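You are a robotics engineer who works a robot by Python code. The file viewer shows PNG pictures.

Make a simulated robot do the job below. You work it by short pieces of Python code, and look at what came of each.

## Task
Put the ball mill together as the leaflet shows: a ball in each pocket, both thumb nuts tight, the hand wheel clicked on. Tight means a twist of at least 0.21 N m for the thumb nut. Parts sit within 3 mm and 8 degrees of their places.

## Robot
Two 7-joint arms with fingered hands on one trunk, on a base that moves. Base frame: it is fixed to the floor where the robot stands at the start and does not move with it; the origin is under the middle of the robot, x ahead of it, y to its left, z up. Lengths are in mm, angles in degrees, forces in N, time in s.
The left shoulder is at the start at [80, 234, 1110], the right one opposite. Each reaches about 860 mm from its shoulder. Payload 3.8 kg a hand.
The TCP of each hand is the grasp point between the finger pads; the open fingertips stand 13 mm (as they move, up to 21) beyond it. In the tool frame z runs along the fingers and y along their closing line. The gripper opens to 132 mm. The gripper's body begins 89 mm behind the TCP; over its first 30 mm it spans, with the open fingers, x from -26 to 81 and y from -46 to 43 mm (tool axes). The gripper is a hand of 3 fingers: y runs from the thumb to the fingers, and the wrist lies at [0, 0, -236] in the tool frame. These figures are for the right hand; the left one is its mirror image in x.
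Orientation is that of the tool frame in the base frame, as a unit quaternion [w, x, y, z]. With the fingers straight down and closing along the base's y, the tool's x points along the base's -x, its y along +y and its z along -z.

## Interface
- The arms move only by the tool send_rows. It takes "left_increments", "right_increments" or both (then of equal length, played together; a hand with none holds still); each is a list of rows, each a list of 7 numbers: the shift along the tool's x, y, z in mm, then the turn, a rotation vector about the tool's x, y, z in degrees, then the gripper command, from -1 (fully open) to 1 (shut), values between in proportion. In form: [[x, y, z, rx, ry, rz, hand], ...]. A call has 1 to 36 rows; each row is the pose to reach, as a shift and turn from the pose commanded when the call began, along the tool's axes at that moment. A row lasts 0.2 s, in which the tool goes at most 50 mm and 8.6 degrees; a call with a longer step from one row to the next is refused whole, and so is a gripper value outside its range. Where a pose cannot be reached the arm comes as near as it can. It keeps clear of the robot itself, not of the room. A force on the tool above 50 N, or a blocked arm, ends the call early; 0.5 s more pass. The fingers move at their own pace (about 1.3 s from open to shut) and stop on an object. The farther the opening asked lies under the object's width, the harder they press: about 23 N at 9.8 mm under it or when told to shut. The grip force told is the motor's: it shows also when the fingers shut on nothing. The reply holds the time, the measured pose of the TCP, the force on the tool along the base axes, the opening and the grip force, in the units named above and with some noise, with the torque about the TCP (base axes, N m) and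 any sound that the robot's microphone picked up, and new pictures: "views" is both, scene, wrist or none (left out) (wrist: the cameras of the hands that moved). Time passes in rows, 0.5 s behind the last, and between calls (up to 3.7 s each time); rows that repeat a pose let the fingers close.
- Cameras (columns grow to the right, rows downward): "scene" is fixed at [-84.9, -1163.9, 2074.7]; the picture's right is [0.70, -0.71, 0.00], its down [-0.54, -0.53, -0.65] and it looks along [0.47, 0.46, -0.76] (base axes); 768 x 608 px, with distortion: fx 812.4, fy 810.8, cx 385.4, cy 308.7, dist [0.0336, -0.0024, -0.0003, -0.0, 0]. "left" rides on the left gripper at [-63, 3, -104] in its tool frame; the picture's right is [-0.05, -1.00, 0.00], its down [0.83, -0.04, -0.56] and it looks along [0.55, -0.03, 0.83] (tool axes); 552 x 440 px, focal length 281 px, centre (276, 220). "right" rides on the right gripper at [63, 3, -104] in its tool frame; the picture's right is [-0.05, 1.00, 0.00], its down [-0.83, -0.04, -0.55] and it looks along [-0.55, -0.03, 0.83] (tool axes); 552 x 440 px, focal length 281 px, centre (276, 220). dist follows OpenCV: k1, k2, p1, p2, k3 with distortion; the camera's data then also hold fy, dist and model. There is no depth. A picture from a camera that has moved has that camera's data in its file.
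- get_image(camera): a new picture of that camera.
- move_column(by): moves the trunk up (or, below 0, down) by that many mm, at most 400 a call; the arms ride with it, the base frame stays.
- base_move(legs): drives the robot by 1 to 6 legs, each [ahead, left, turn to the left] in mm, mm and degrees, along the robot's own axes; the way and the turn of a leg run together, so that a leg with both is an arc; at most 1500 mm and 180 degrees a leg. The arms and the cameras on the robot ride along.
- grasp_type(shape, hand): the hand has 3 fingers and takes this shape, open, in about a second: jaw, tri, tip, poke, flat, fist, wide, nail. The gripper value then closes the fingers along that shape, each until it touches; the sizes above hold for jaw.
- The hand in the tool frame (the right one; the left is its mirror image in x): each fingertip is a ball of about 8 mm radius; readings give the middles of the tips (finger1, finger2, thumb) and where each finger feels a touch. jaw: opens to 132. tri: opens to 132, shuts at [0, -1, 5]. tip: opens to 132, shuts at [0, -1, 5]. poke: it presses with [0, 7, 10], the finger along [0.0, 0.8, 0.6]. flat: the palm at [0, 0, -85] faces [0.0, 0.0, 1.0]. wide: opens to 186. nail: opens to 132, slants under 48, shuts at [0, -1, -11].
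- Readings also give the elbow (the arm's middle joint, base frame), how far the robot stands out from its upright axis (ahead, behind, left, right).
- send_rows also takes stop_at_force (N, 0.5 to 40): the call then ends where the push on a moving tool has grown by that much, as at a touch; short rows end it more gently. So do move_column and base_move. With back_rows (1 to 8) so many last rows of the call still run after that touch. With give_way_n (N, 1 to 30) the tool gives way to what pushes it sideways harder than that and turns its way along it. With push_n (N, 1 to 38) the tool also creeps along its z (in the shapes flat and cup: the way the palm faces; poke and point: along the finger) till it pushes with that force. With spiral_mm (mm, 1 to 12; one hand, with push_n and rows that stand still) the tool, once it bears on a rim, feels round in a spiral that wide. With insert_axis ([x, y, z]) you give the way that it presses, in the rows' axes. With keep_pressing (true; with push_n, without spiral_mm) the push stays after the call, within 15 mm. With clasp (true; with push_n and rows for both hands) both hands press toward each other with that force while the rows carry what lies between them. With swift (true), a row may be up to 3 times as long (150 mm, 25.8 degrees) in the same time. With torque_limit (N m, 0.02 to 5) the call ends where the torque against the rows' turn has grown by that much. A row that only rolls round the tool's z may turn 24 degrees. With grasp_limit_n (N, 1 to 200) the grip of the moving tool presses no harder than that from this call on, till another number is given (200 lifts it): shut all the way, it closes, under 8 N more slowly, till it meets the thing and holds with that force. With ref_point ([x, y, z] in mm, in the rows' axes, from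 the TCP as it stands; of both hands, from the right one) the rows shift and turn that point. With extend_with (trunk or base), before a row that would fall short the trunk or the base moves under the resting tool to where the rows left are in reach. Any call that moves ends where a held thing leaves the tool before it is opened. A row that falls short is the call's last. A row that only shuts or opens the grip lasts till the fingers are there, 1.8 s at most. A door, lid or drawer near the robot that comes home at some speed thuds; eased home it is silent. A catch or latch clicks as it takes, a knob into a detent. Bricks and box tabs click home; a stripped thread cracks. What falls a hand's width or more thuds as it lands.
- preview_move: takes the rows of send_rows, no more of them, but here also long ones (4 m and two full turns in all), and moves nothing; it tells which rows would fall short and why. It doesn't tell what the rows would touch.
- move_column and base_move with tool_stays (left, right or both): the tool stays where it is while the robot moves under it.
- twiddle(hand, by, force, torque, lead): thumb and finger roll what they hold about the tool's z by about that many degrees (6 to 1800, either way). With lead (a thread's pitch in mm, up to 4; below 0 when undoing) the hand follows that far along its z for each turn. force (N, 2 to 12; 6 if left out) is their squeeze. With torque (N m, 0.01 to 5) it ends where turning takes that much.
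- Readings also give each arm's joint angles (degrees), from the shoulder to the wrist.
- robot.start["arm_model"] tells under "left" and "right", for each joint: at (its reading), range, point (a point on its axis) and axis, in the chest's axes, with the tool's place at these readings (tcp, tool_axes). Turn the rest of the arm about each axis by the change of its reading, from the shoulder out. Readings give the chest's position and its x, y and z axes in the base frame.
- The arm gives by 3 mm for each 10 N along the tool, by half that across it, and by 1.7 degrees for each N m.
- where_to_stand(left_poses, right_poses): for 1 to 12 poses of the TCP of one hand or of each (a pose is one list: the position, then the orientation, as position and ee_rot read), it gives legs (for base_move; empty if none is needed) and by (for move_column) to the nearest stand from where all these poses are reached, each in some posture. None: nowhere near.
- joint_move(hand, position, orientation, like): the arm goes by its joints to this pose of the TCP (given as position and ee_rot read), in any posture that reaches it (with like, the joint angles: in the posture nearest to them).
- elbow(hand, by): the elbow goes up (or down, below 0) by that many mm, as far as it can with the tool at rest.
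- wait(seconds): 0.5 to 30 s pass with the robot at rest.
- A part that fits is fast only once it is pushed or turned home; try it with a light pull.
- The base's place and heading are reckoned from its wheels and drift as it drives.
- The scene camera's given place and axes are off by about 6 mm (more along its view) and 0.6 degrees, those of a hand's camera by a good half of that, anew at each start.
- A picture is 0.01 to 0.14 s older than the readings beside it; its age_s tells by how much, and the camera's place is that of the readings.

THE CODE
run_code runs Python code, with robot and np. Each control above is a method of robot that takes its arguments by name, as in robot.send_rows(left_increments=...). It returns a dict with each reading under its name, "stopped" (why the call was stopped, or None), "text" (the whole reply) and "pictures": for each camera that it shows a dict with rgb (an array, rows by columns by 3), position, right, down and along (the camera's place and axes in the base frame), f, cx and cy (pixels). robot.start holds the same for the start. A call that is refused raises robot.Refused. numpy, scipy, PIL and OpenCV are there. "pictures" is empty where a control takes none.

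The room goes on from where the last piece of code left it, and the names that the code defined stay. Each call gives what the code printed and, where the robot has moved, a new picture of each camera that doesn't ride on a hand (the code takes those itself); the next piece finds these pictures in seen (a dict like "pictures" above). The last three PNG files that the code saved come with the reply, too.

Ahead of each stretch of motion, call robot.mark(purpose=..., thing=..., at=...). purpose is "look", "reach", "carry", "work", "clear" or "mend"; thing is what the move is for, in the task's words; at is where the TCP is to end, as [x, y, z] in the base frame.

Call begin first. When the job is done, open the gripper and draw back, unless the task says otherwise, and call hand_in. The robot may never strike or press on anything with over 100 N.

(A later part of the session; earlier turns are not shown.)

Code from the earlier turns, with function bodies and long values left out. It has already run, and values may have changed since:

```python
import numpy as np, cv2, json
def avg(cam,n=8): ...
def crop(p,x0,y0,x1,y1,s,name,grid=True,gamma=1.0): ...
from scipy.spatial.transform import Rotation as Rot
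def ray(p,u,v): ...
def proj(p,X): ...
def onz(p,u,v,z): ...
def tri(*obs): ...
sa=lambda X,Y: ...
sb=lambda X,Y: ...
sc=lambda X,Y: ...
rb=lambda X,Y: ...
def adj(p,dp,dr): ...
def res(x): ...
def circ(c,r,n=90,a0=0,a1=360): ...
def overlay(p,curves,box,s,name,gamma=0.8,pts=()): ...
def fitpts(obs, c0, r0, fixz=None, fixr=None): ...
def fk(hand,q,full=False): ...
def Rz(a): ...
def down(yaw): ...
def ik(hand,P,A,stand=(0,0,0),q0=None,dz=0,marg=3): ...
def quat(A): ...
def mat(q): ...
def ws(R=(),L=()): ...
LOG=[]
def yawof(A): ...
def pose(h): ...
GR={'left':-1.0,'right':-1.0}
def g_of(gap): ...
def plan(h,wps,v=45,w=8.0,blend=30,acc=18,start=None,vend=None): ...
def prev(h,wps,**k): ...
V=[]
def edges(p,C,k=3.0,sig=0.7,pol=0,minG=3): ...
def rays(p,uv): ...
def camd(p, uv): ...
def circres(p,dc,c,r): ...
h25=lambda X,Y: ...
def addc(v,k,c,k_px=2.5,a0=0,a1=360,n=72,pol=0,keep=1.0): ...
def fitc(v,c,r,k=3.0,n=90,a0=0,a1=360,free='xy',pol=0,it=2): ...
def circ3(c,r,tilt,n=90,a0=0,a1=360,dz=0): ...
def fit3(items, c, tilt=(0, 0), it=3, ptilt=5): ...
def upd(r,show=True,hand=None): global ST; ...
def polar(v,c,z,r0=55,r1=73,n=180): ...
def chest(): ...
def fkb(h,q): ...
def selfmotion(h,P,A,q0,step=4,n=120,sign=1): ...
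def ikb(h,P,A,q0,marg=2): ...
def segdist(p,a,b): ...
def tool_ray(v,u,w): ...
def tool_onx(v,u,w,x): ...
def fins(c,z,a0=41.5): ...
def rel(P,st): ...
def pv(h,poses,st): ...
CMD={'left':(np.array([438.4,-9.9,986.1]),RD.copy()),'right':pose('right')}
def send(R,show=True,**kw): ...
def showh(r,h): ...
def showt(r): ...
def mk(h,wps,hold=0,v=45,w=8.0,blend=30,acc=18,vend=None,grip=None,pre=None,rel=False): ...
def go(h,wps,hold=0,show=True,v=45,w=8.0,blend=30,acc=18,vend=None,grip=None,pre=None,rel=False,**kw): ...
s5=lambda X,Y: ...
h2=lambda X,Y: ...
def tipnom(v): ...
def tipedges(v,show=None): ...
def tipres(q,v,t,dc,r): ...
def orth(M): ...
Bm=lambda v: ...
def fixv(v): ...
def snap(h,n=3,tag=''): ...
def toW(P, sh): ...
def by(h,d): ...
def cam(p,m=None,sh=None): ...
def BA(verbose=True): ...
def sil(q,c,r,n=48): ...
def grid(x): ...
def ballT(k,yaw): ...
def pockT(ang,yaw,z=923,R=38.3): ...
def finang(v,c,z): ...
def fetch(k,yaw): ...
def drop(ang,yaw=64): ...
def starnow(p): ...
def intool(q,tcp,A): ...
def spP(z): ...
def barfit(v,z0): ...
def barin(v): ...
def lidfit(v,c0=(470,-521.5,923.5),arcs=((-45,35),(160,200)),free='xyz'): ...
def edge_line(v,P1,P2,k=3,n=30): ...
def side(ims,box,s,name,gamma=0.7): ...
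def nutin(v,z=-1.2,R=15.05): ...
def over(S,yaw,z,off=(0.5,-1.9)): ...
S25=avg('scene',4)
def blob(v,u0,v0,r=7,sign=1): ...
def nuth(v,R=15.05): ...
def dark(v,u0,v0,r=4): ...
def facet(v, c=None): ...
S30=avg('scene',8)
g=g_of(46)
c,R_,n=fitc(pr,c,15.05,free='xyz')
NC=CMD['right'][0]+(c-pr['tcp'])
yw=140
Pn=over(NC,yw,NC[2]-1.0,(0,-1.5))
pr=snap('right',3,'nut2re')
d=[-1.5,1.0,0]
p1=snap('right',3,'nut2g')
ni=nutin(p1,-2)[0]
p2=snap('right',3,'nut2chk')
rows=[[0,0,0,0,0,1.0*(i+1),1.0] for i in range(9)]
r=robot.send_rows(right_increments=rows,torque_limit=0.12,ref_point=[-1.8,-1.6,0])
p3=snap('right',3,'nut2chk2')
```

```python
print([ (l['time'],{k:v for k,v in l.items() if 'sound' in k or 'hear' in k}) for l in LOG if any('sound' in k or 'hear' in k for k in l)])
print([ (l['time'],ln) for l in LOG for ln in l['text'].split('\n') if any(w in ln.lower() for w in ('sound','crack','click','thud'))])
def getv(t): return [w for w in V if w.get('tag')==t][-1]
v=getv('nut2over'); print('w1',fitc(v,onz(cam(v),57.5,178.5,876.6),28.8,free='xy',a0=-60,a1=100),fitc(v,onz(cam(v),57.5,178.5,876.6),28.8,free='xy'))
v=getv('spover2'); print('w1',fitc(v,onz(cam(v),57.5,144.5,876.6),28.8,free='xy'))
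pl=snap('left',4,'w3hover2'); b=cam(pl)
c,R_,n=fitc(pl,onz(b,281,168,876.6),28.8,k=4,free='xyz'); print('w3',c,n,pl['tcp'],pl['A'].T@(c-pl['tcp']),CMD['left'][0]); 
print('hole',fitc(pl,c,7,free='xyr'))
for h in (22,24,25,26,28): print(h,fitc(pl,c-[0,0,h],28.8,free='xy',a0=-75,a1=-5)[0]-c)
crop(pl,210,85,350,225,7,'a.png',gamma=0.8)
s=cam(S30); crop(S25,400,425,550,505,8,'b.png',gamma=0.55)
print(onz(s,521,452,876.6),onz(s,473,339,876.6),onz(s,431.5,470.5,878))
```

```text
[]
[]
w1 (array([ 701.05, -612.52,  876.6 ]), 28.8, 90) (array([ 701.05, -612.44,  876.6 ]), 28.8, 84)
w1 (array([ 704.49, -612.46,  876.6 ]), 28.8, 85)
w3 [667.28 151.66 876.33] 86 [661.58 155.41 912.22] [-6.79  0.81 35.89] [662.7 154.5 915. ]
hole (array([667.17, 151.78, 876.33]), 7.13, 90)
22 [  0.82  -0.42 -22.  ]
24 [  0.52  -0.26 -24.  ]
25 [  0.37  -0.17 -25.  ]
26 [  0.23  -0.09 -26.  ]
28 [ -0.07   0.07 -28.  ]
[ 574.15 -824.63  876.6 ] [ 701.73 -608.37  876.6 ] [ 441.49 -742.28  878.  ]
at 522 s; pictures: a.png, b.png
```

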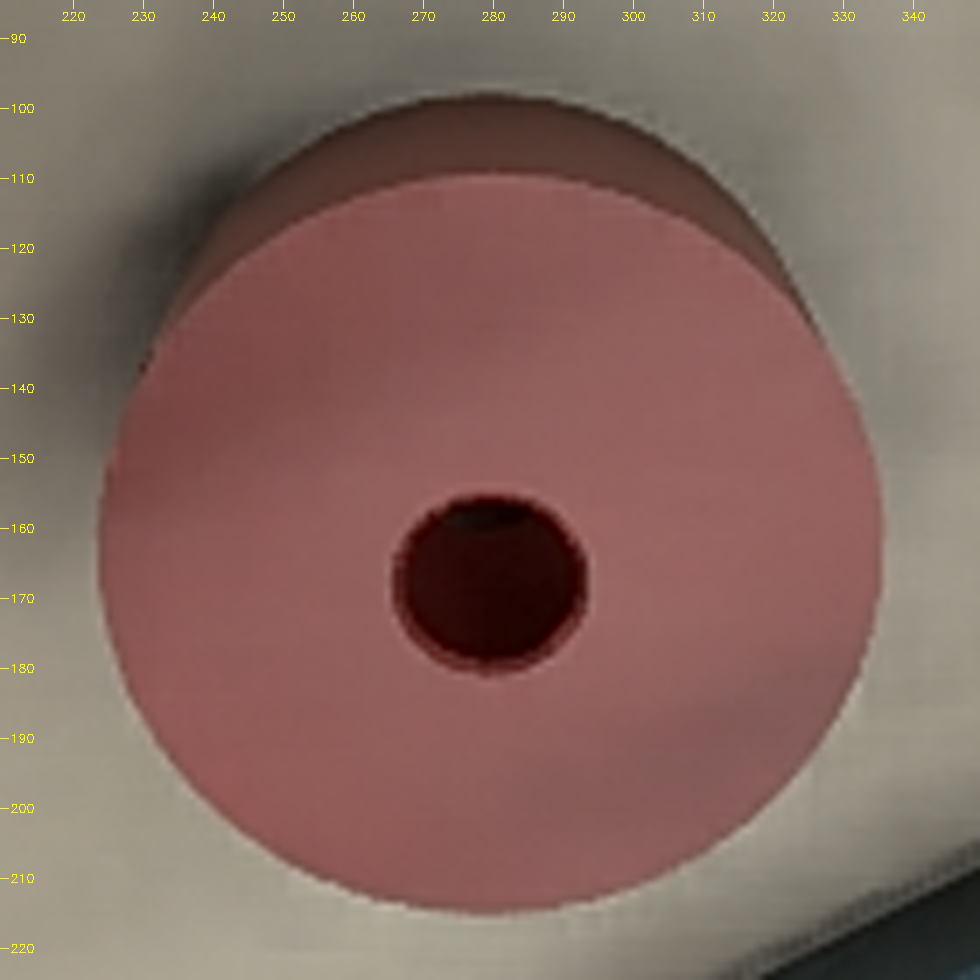

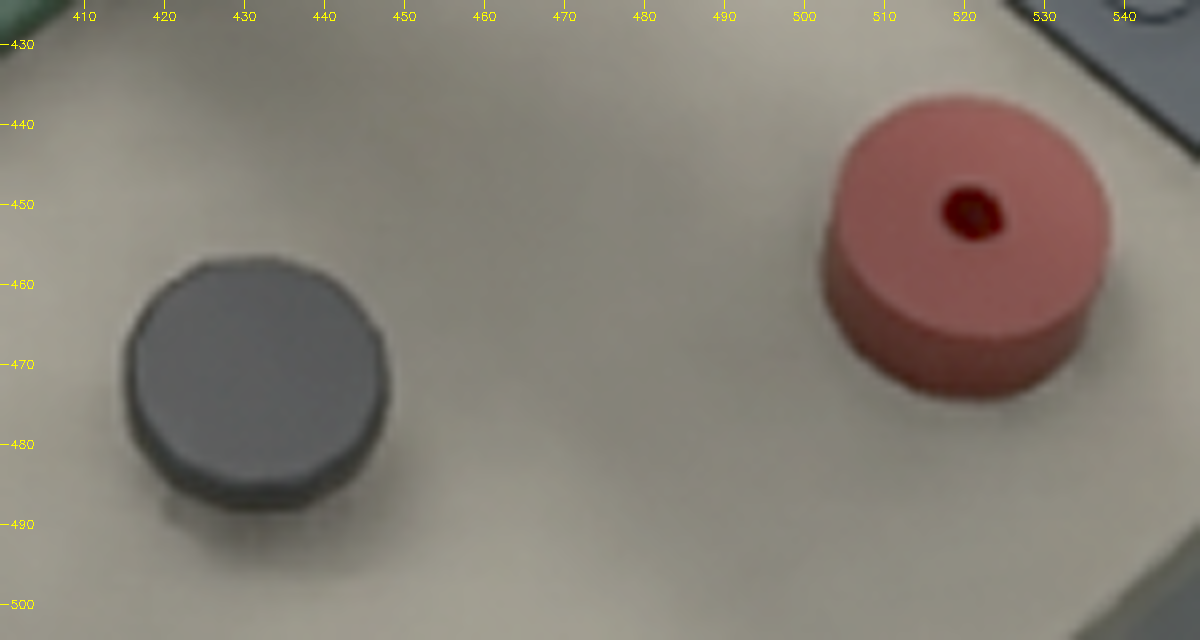

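```python
robot.mark(purpose='clear',thing='thumb nut',at=[463,-617,1035])
GR['right']=1.0; g=g_of(44)
r=send({'right':[[0,0,0,0,0,0,g]]},show=False); CMD['right']=pose('right')
P0,A0=CMD['right']; G=g_of(74)
W1=np.array([702.7,-612.5,876.6])
wr=[(P0+[0,0,55],yawof(A0),g),((560,-640,1035),90,G),((690,-622,980),62,G),((W1[0],W1[1],950),60,G),((W1[0],W1[1],915),60,G)]
rr=mk('right',wr,acc=12,blend=40)
L=CMD['left'][0]+np.r_[(c-pl['tcp'])[:2],0]
rl=mk('left',[((L[0],L[1],905),-40,GR['left']),((L[0],L[1],867),-40,GR['left'])],v=12,acc=4,blend=8)
rl=[[0,0,0,0,0,0,GR['left']]]*(len(rr)-len(rl))+rl
robot.mark(purpose='reach',thing='weight',at=[float(L[0]),float(L[1]),867])
r=send({'right':rr,'left':rl})
pl=snap('left',3,'w3low'); pr=snap('right',3,'w1hover')
def win(v,z=-11,R=28.8,k=5,**kw):
    c,rr_,n=fitc(v,v['tcp']+v['A']@[0,0,z],R,k=k,free='xyz',**kw); c,rr_,n=fitc(v,c,R,k=2,free='xyz',**kw); return (v['A'].T@(c-v['tcp'])).round(2),n
print(win(pl,-12)); crop(pl,0,0,552,440,2,'a.png'); crop(pr,0,0,552,440,2,'b.png')
```

```text
right t 525.9 P [703.1, -612.5, 914.4] e [ 0.4 -0.  -0.6] yaw 60.3 tilt [-0.06  0.1 ] F [0.1, 0.7, 0.7]  T [0.03, 0.02, 0.02] gap 71.5 grip 0.0 
   tips [[12.4, 44.1, 5.1], [-11.9, 44.2, 5.4], [-0.1, -46.1, 4.3]] touch None q [109.  47. -70.  80. -87.  94.  83.]
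left t 525.9 P [668.8, 150.6, 863.8] e [ 0.4 -0.2 -3.2] yaw -40.0 tilt [-0.04 -0.11] F [-0.7, 0.2, -0.2]  T [-0.01, 0.0, 0.0] gap 72.3 grip 0.1 
   tips [[-12.1, 45.3, 4.8], [12.2, 45.3, 4.7], [-0.2, -44.8, 3.5]] touch None q [  86.   91.  -76.   51.  -73.   82. -147.]
(array([  0.68,  -0.43, -12.51]), 83)
at 526 s; pictures: scene, a.png, b.png
```

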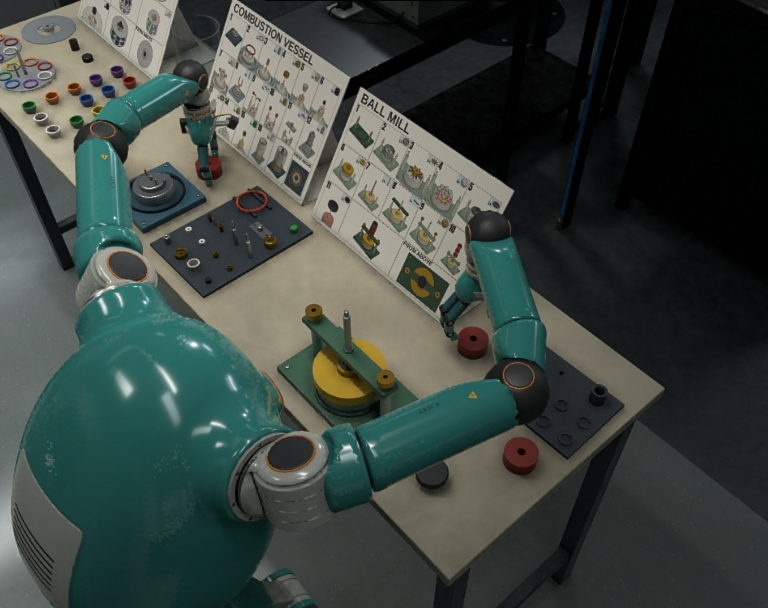

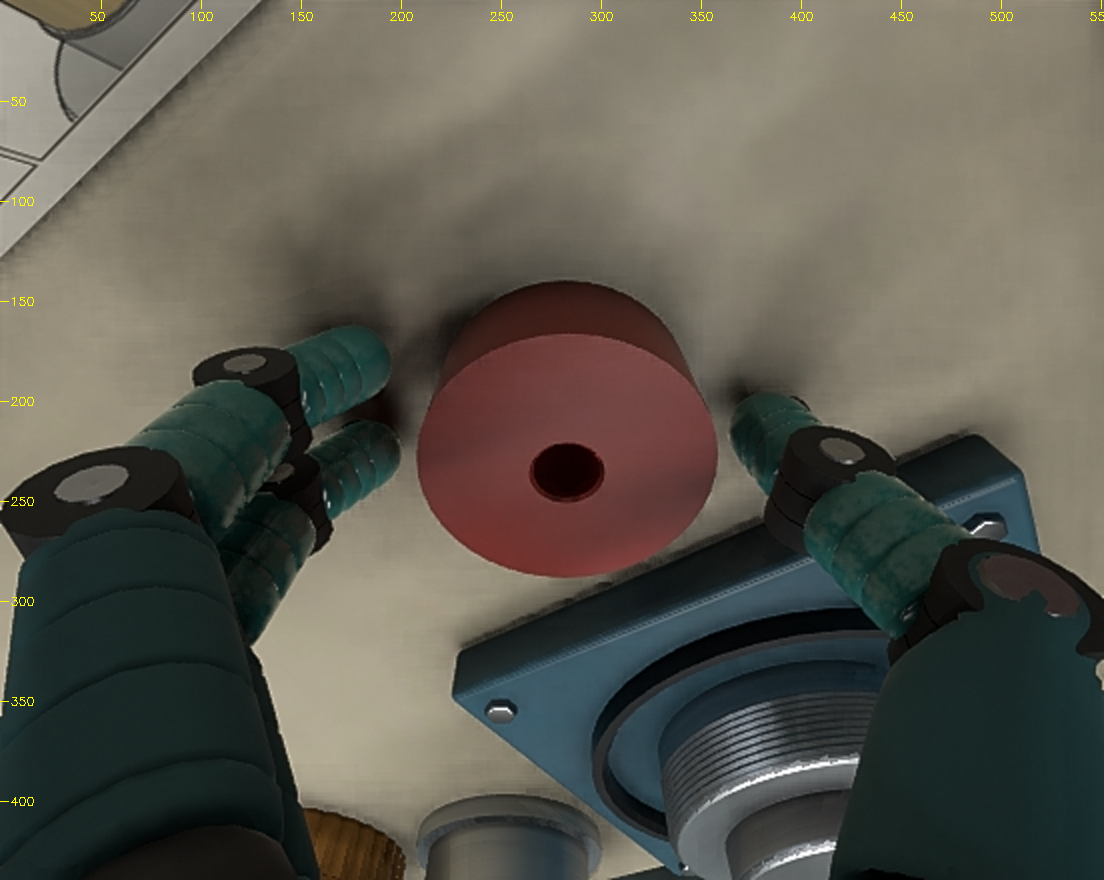

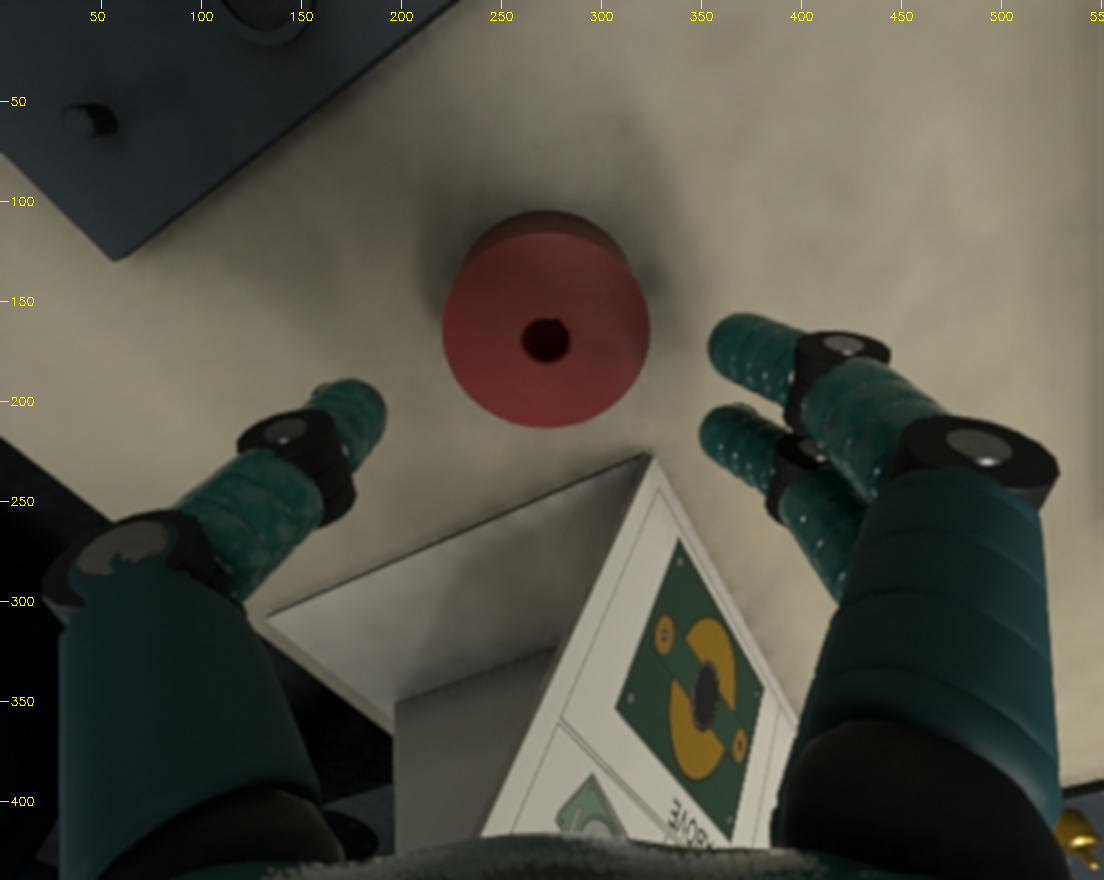

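```python
r=send({'left':[[0.5,0,0,0,0,0,1.0],[0.5,0,0,0,0,0,1.0]]})
pl=snap('left',3,'w3grip'); print(win(pl,-12.5))
a=cam(pr); c1,R_,n=fitc(pr,onz(a,273,170,876.6),28.8,k=4,free='xyz'); print('w1',c1,n,pr['tcp'],pr['A'].T@(c1-pr['tcp']))
SP=np.array([469.0,-521.5,1075.6]); yl=-85
Pv=np.r_[SP[:2],1106]+down(yl)[:,0]*46
P0,A0=CMD['left']
wl=[(P0+[0,0,90],-40,1.0),((600,-80,1075),-58,1.0),(Pv+[15,70,6],yl,1.0),(Pv,yl,1.0)]
prev('left',wl+[(np.r_[SP[:2],1106],yl,1),(np.r_[SP[:2],988],yl,1)],v=38,acc=8,blend=50)
```

```text
left t 527.6 P [668.6, 150.4, 863.8] e [ 0.6 -0.7 -3.2] yaw -40.0 tilt [-0.04 -0.11] F [-0.6, -0.9, -0.1]  T [0.05, -0.04, -0.02] gap 49.6 grip 22.9 
   tips [[-12.2, 32.3, 4.8], [12.5, 33.2, 5.7], [-0.1, -32.1, 3.4]] touch [[-9.7, 26.8, 4.9], [9.2, 28.0, 5.1], [-0.2, -28.4, 3.5]] q [  86.   91.  -76.   51.  -73.   82. -147.]
(array([  0.64,   0.2 , -12.55]), 85)
w1 [ 703.02 -612.95  877.71] 87 [ 703.85 -611.69  915.14] [ 1.53  0.06 37.43]
30 rows: every row is in reach
left fingertips at the last pose, as now bent (base frame): [[501.0, -530.0, 984.0], [500.0, -506.0, 984.0], [435.0, -524.0, 985.0]]
at 528 s; pictures: scene
```

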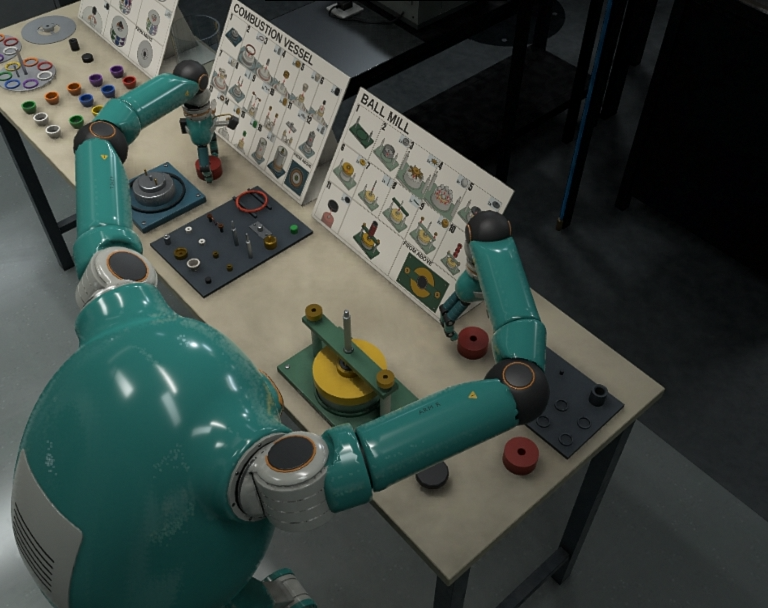

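```python
rl=mk('left',wl,v=38,acc=7,blend=50)
R1=CMD['right'][0]+np.r_[(c1-pr['tcp'])[:2],0]
rr=mk('right',[((R1[0],R1[1],905),60,GR['right']),((R1[0],R1[1],866.3),60,GR['right'])],v=12,acc=4,blend=8)
rr=[[0,0,0,0,0,0,GR['right']]]*(len(rl)-len(rr))+rr
robot.mark(purpose='carry',thing='weight',at=[469.0,-521.5,991])
r=send({'right':rr,'left':rl})
pl=snap('left',3,'w3near'); pr=snap('right',3,'w1low'); print(win(pl,-12.5),win(pr,-12),pl['tcp'])
crop(pl,0,0,552,440,2,'a.png'); S35=avg('scene',4); crop(S35,280,260,400,380,8,'b.png',gamma=0.8)
```

```text
right t 533.5 P [703.4, -612.9, 865.9] e [ 1.5  0.9 -0.4] yaw 60.3 tilt [-0.06  0.1 ] F [-0.2, 0.1, 0.1]  T [-0.01, -0.01, 0.01] gap 71.5 grip 0.1 
   tips [[12.4, 44.1, 5.1], [-11.9, 44.2, 5.4], [-0.1, -46.1, 4.3]] touch None q [106.  47. -73.  81. -89.  89.  83.]
left t 533.5 P [465.9, -475.1, 1104.0] e [ 0.9  0.6 -2. ] yaw -85.0 tilt [-0.24 -0.09] F [-0.6, 0.0, -5.3]  T [0.01, 0.0, 0.0] gap 49.3 grip 22.8 
   tips [[-12.2, 32.3, 4.8], [12.5, 33.2, 5.7], [-0.1, -32.1, 3.4]] touch [[-9.5, 27.9, 4.8], [9.2, 28.0, 4.7], [0.0, -26.6, 3.8]] q [136.  48. -62. 112. -56. 101. -70.]
(array([  0.53,   0.41, -11.45]), 86) (array([  1.02,  -0.21, -12.04]), 85) [ 463.97 -475.96 1103.33]
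at 533 s; pictures: scene, a.png, b.png
```

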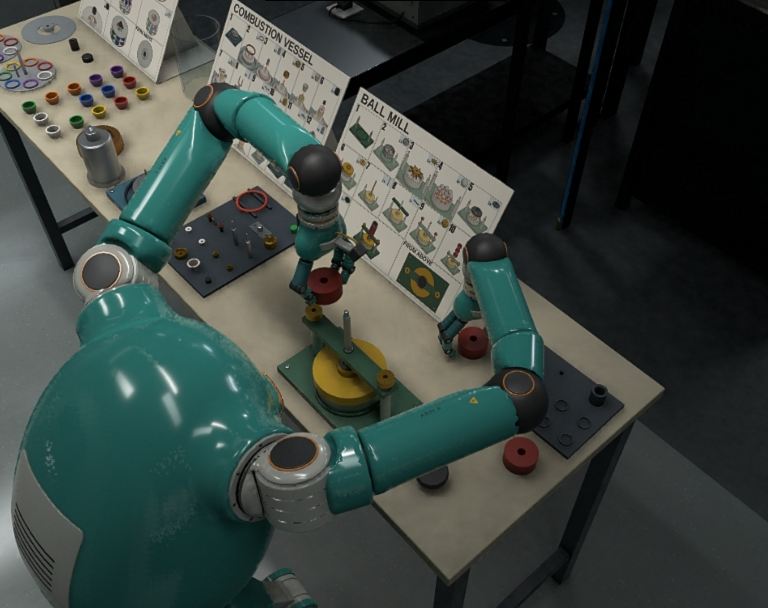

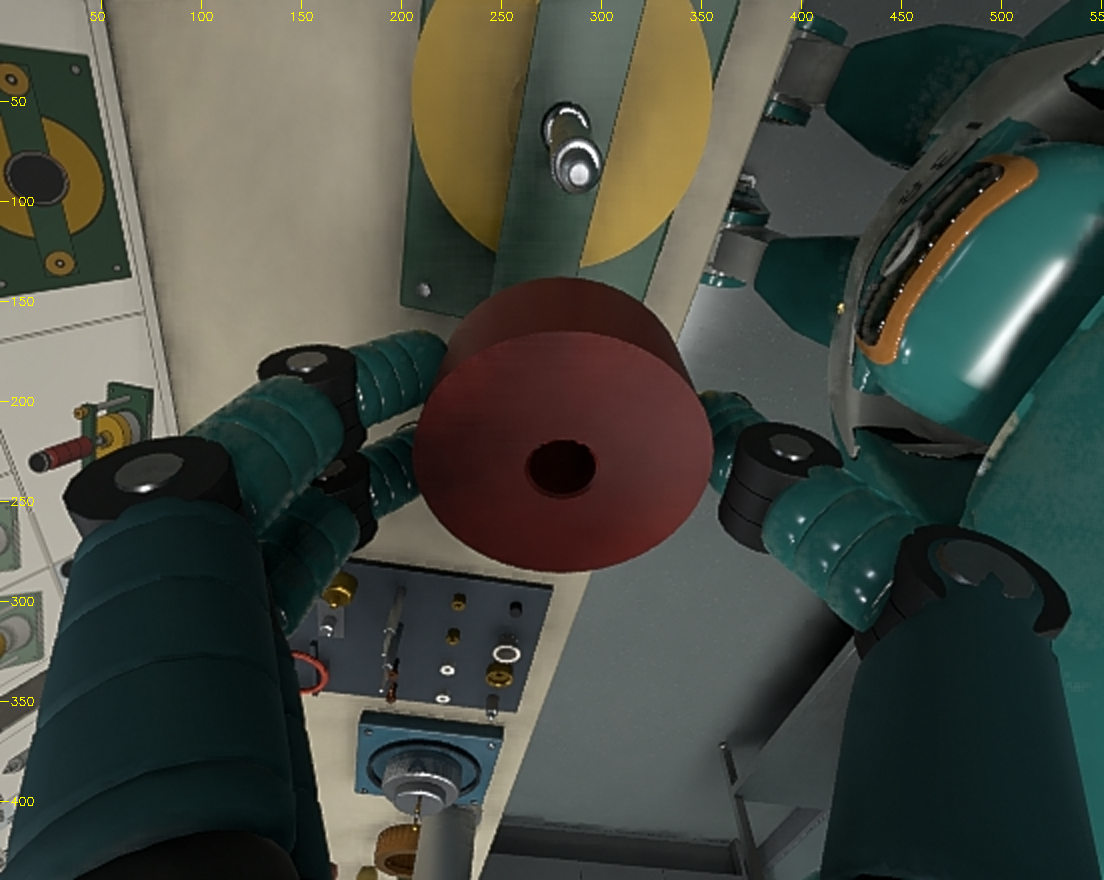

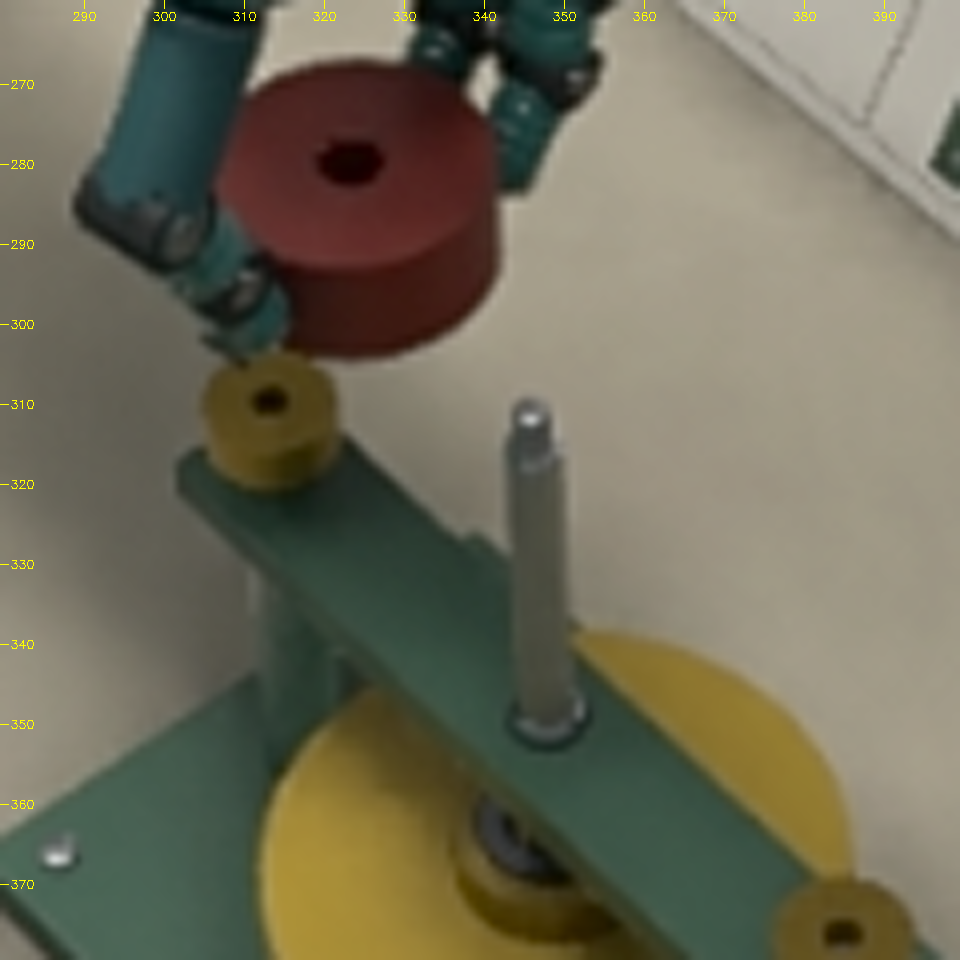

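```python
def wfit(v,z=-11.5,arc=None):
    A=v['A']; ang=np.degrees(np.arctan2(*(cam(v)['position']-v['tcp'])[[1,0]]))
    c=v['tcp']+A@win(v,z)[0]
    y,f=fit3([(v,28.8,0,0,360,2),(v,28.8,-27.5,ang-45,ang+45,4)],c,ptilt=30)
    R=Rot.from_rotvec(np.radians([y[3],y[4],0])).as_matrix()
    return y,f,y[:3]+R@[0,0,-27.5]
y,f,bot=wfit(pl); print(y,f,'bottom',bot,pl['A'].T@(bot-pl['tcp']))
pg=getv('w3grip'); yg,fg,botg=wfit(pg,-12.5); print('on table',yg,fg,pg['A'].T@(botg-pg['tcp']))
b=cam(pl); crop(pl,260,40,310,105,14,'a.png',gamma=0.8)
ld,f=lidfit(pl,arcs=((-30,60),(110,200))); print('lid',ld,f)
print('shoulder',fitc(pl,onz(b,288.5,81.5,1062.5),5.9,k=2,free='xyr'),'top',onz(b,289.3,86,1074.5),'step',onz(b,283,62,975))
```

```text
[ 464.41 -475.58 1115.16   -0.7    -0.12] 0.9784172661870504 bottom [ 464.47 -475.91 1087.67] [-0.01  0.53 15.66]
on table [667.99 150.9  877.19   0.02  -0.12] 0.9710144927536232 [ 0.56  0.27 14.86]
lid [ 468.68 -521.23  922.01] 0.9858156028368794
shoulder (array([ 467.16, -523.28, 1062.5 ]), 6.51, 32) top [ 467.56 -522.51 1074.5 ] step [ 468.25 -523.81  975.  ]
at 533 s; pictures: a.png
```

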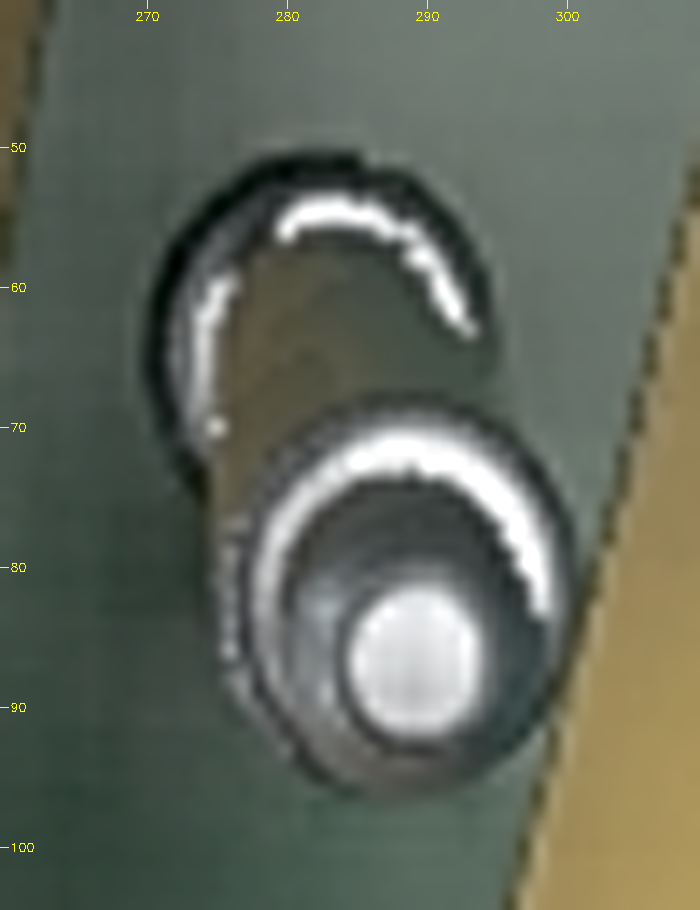

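```python
top=onz(b,289.7,87.1,1074.5); d=top-bot; print(d)
P=by('left',[d[0],d[1],0])
r=go('left',[(P,yl,1.0),(P+[0,0,-7],yl,1.0)],v=20,acc=8,blend=6,vend=5,show=False)
P2=np.array([P[0]+0.7,P[1]+0.4,984])
r=go('left',[(np.r_[P[:2],1070],yl,1.0),(P2,yl,1.0)],v=6,acc=3,blend=3,stop_at_force=5)
pl=snap('left',3,'w3down'); print(pl['tcp']); crop(pl,0,0,552,440,2,'a.png'); S36=avg('scene',4); crop(S36,290,280,410,400,8,'b.png',gamma=0.8)
```

```text
[  2.86 -46.21 -13.17]
left t 540.1 P [467.9, -522.3, 993.7] e [0. 0. 0.] yaw -85.1 tilt [-0.08 -0.08] F [-0.4, 0.4, -4.8]  T [0.03, -0.02, -0.03] gap 49.3 grip 22.8 
   tips [[-12.2, 32.3, 4.8], [12.5, 33.2, 5.7], [-0.1, -32.1, 3.4]] touch [[-9.2, 28.5, 4.5], [9.1, 28.3, 4.7], [-0.6, -27.2, 3.7]] q [128.  39. -71. 116. -70.  90. -66.]
   TEXT: ["stopped in row 20 (left hand): the force on the tool changed by as much as was asked; the commanded pose now lies on the row's line, as far along as the tool got"]
[ 467.61 -522.14  994.01]
at 540 s; pictures: scene, a.png, b.png
```

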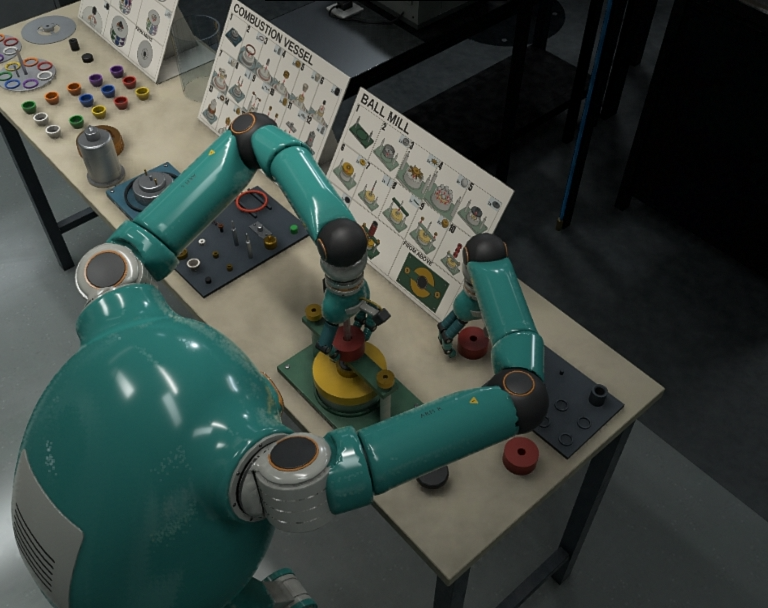

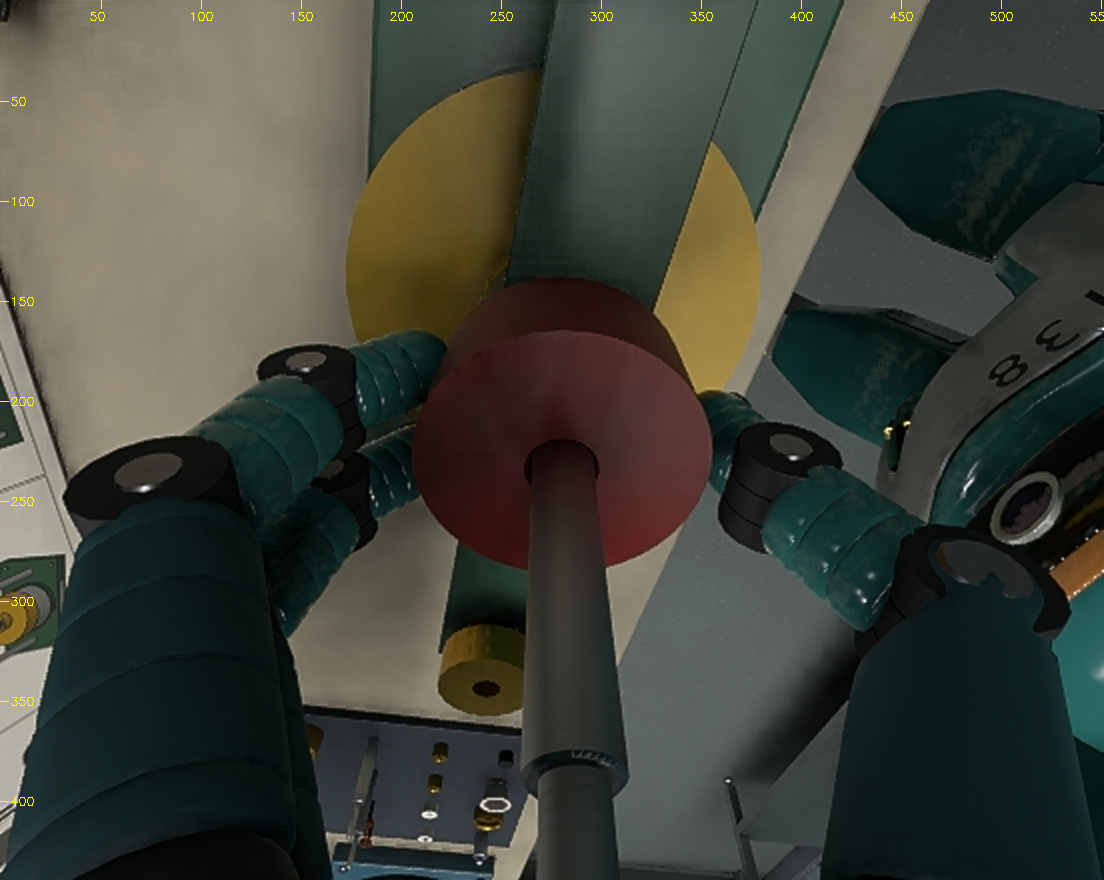

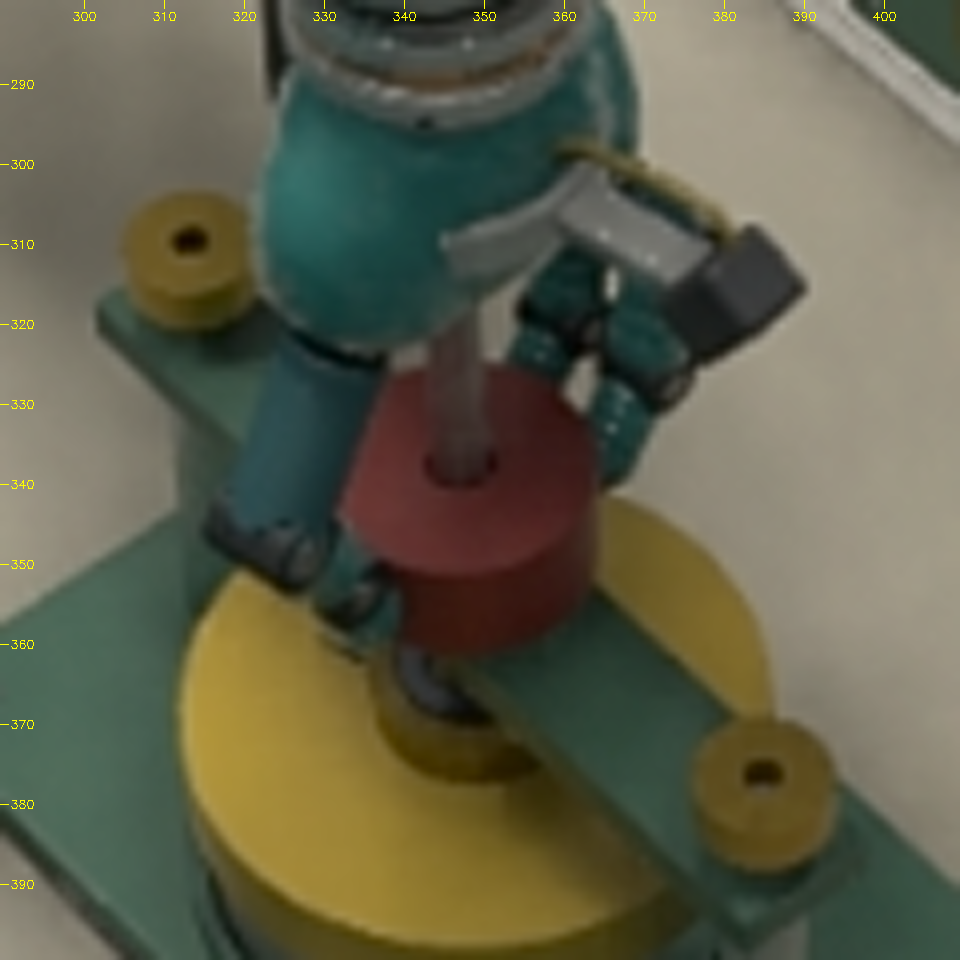

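```python
robot.mark(purpose='clear',thing='weight',at=[480,-250,1090])
G=g_of(74)
r=send({'left':[[0,0,1.0,0,0,0,1.0],[0,0,1.0,0,0,0,G]],'right':[[0.8,0,0,0,0,0,GR['right']],[0.8,0,0,0,0,0,1.0]]})
pr=snap('right',3,'w1grip'); print(win(pr,-12))
pl=snap('left',3,'w3rel'); c,R_,n=fitc(pl,pl['tcp']+pl['A']@[0.5,0.4,-11.4],28.8,k=4,free='xyz',a0=150,a1=390); print('weight top',c,n,lidfit(pl,arcs=((-60,15),(170,215))))
P0,A0=CMD['left']; xl=A0[:,0].copy(); xl[2]=0
wl=[(P0+[0,0,45],yl,G),(P0+xl*70+[0,0,75],yl,G),((480,-230,1090),-60,G)]
yr=38; Pv=np.r_[SP[:2],1107]-down(yr)[:,0]*46; P0,A0=CMD['right']
wr=[(P0+[0,0,90],60,1.0),((640,-580,1075),50,1.0),(Pv+[45,-10,5],yr,1.0),(Pv,yr,1.0)]
prev('left',wl); prev('right',wr+[(np.r_[SP[:2],1107],yr,1),(np.r_[SP[:2],1010],yr,1)])
```

```text
left t 541.9 P [469.1, -522.2, 993.4] e [1.2 0.1 0.7] yaw -85.1 tilt [-0.08 -0.08] F [0.5, -0.8, -0.4]  T [0.01, 0.02, 0.0] gap 72.7 grip 0.0 
   tips [[-11.8, 45.2, 5.0], [11.8, 45.2, 5.0], [0.4, -46.2, 4.0]] touch None q [128.  39. -71. 116. -70.  90. -66.]
right t 541.9 P [702.2, -614.2, 865.4] e [ 0.7  0.3 -0.9] yaw 60.3 tilt [-0.06  0.1 ] F [0.3, 0.2, 0.3]  T [0.04, 0.03, -0.01] gap 49.5 grip 23.1 
   tips [[12.2, 31.9, 4.7], [-11.9, 32.3, 5.1], [-0.4, -34.1, 3.9]] touch [[8.9, 26.6, 4.5], [-9.9, 27.8, 4.6], [0.0, -28.5, 4.1]] q [106.  47. -73.  82. -89.  89.  84.]
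(array([  0.02,  -0.02, -12.51]), 78)
weight top [ 467.98 -520.25 1005.67] 84 (array([ 468.85, -520.42,  921.82]), np.float64(0.9856115107913669))
11 rows: every row is in reach
left fingertips at the last pose, as now bent (base frame): [[524.0, -218.0, 1085.0], [512.0, -197.0, 1085.0], [439.0, -253.0, 1086.0]]
15 rows: right hand would fall short: row 9, 10, 11, 12, 13, 14, 15 (row 9: the arm would meet the other arm; short by 15.0 mm and 1.0 degrees; the last pose is in reach with the trunk moved by -200.0 mm; with extend_with the robot looks for a place from which the rows are in reach)
right fingertips at the last pose, as now bent (base frame): [[440.0, -503.0, 1006.0], [458.0, -487.0, 1006.0], [490.0, -547.0, 1006.0]]
at 542 s; pictures: scene
```

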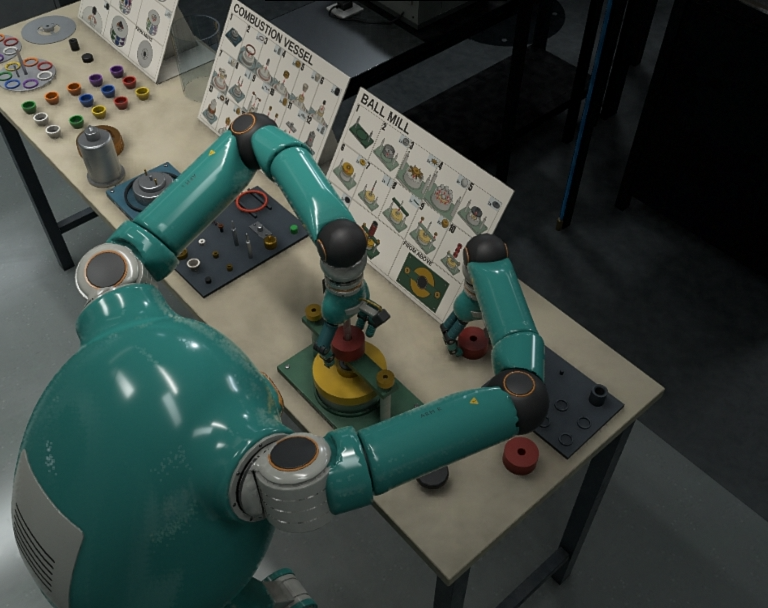

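```python
rl=mk('left',wl,v=40,acc=12,blend=35); rr=mk('right',wr,v=34,acc=6,blend=50)
n=max(len(rl),len(rr)); print(len(rl),len(rr))
pv=robot.preview_move(left_increments=rl+[rl[-1]]*(n-len(rl)),right_increments=rr+[rr[-1]]*(n-len(rr))); print(pv['text'][:400])
if 'every row is in reach' in pv['text']:
    robot.mark(purpose='carry',thing='weight',at=[469.0,-521.5,1021])
    r=send({'left':rl,'right':rr})
    pr=snap('right',3,'w1near'); print(win(pr,-12),pr['tcp']); crop(pr,0,0,552,440,2,'a.png'); crop(pr,240,40,300,120,12,'b.png',gamma=0.8)
```

```text
13 18
every row is in reach
left fingertips at the last pose, as now bent (base frame): [[525.0, -217.0, 1086.0], [513.0, -197.0, 1086.0], [441.0, -253.0, 1087.0]]
right fingertips at the last pose, as now bent (base frame): [[477.0, -476.0, 1102.0], [495.0, -460.0, 1102.0], [527.0, -520.0, 1103.0]]
left t 546.0 P [479.3, -228.2, 1090.8] e [-0.7  1.8  0.8] yaw -60.0 tilt [-0.26  0.02] F [0.2, 0.1, 0.2]  T [-0.02, -0.01, 0.02] gap 72.7 grip 0.0 
   tips [[-11.8, 45.2, 5.0], [11.8, 45.2, 5.0], [0.4, -46.2, 4.0]] touch None q [124.  97. -57. 128. -52. 107. -78.]
right t 546.0 P [507.2, -492.9, 1106.5] e [ 2.   0.3 -0.5] yaw 38.3 tilt [0.11 0.04] F [0.2, 0.8, -5.5]  T [0.0, -0.01, 0.01] gap 49.2 grip 23.0 
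   tips [[11.4, 31.2, 4.1], [-11.9, 32.3, 5.1], [-0.4, -34.1, 3.9]] touch [[8.7, 27.8, 5.3], [-9.5, 27.6, 5.7], [-0.2, -27.5, 4.7]] q [140.  46. -70. 102. -57.  99. 139.]
(array([ -0.18,  -0.12, -12.07]), 70) [ 506.4  -493.67 1107.34]
at 546 s; pictures: scene, a.png, b.png
```

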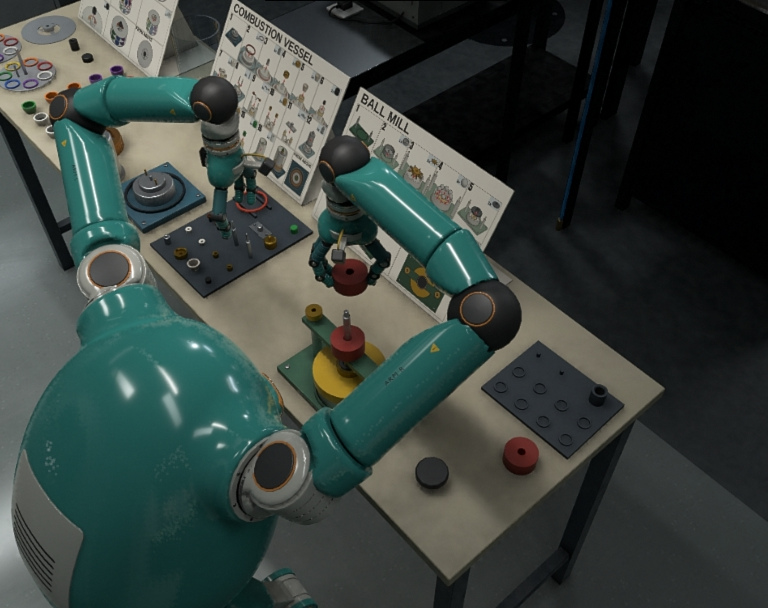

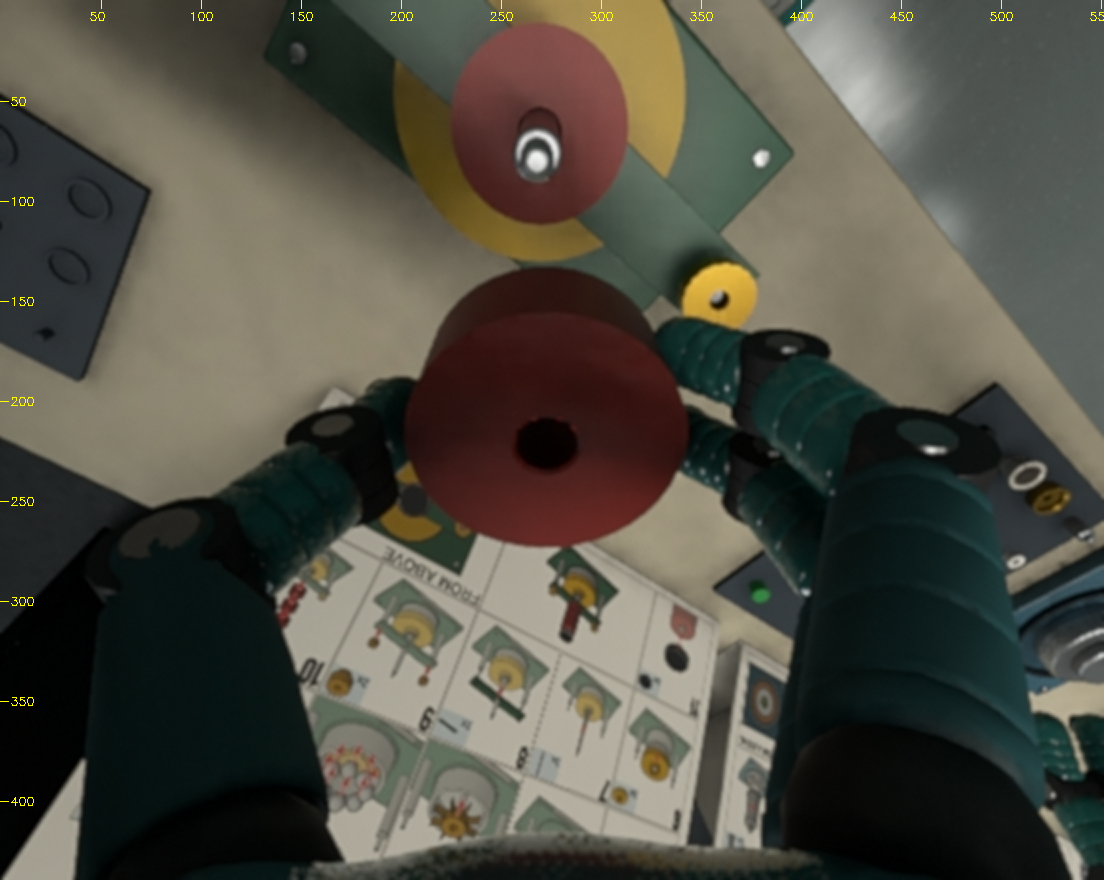

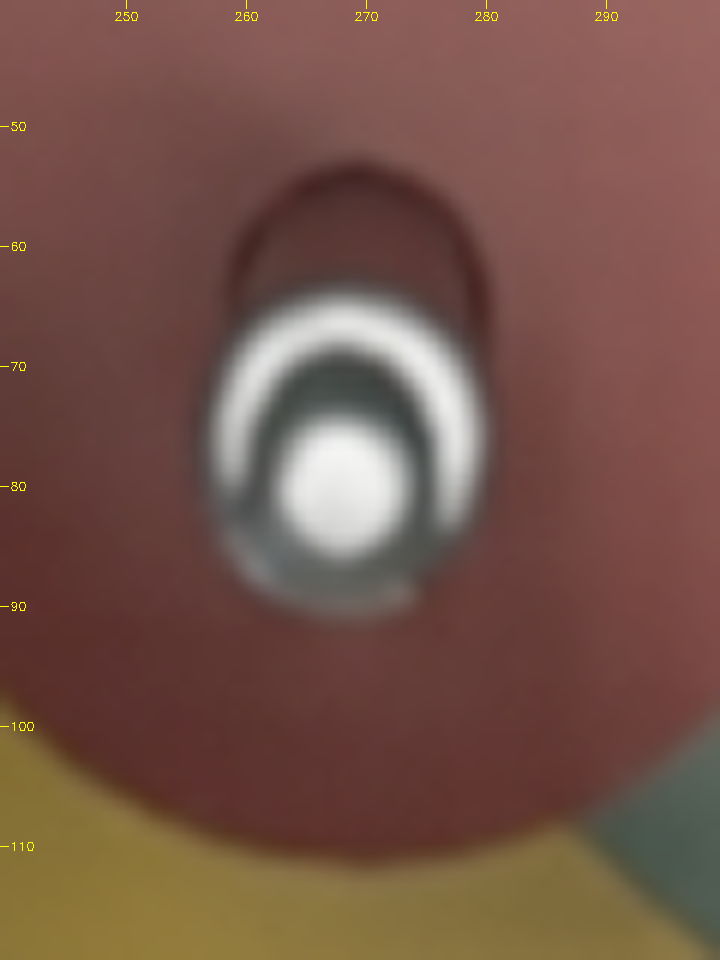

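```python
a=cam(pr)
y,f,bot=wfit(pr,-12); print(y,f,bot,pr['A'].T@(bot-pr['tcp']))
yg,fg,botg=wfit(getv('w1grip'),-12.5); print('on table',yg,fg,getv('w1grip')['A'].T@(botg-getv('w1grip')['tcp']))
cw,R_,n=fitc(pr,onz(a,269.5,65,1006),28.8,k=4,free='xyz'); print('first weight',cw,n)
top=onz(a,268.5,80.6,cw[2]+69); print('top',top); d=top-bot; print(d)
assert abs(y[3])<3 and abs(y[4])<3 and 40<np.hypot(*d[:2])<54 and d[2]<-8
P=by('right',[d[0],d[1],0])
r=go('right',[(P,yr,1.0),(P+[0,0,d[2]+6],yr,1.0)],v=20,acc=8,blend=6,vend=5,show=False)
r=go('right',[(np.r_[P[:2],1010],yr,1.0)],v=6,acc=3,blend=3,stop_at_force=5)
pr=snap('right',3,'w1down'); print(pr['tcp'],win(pr,-12)); crop(pr,0,0,552,440,2,'a.png'); S37=avg('scene',4); crop(S37,290,280,410,400,8,'b.png',gamma=0.8)
```

```text
[ 506.72 -493.4  1119.05   -0.23   -0.44] 0.8985507246376812 [ 506.93 -493.51 1091.56] [-0.48 -0.19 15.79]
on table [ 702.14 -613.4   877.59    0.27    0.07] 0.9420289855072463 [-0.14 -0.13 15.19]
first weight [ 469.45 -522.25 1006.84] 90
top [ 469.07 -522.48 1075.84]
[-37.86 -28.97 -15.71]
right t 551.3 P [467.4, -521.7, 1021.7] e [0. 0. 0.] yaw 38.3 tilt [0.11 0.04] F [1.0, -1.0, -3.6]  T [-0.01, -0.01, 0.04] gap 49.2 grip 23.4 
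   tips [[11.4, 31.2, 4.1], [-11.9, 32.3, 5.1], [0.0, -32.8, 3.9]] touch [[8.7, 27.1, 4.2], [-9.8, 28.4, 5.3], [-0.1, -28.6, 3.8]] q [133.  52. -72. 122. -63.  89. 148.]
   TEXT: ["stopped in row 15 (right hand): the force on the tool changed by as much as was asked; the commanded pose now lies on the row's line, as far along as the tool got"]
[ 467.23 -521.49 1023.15] (array([ -0.54,  -0.02, -11.87]), 62)
at 551 s; pictures: scene, a.png, b.png
```

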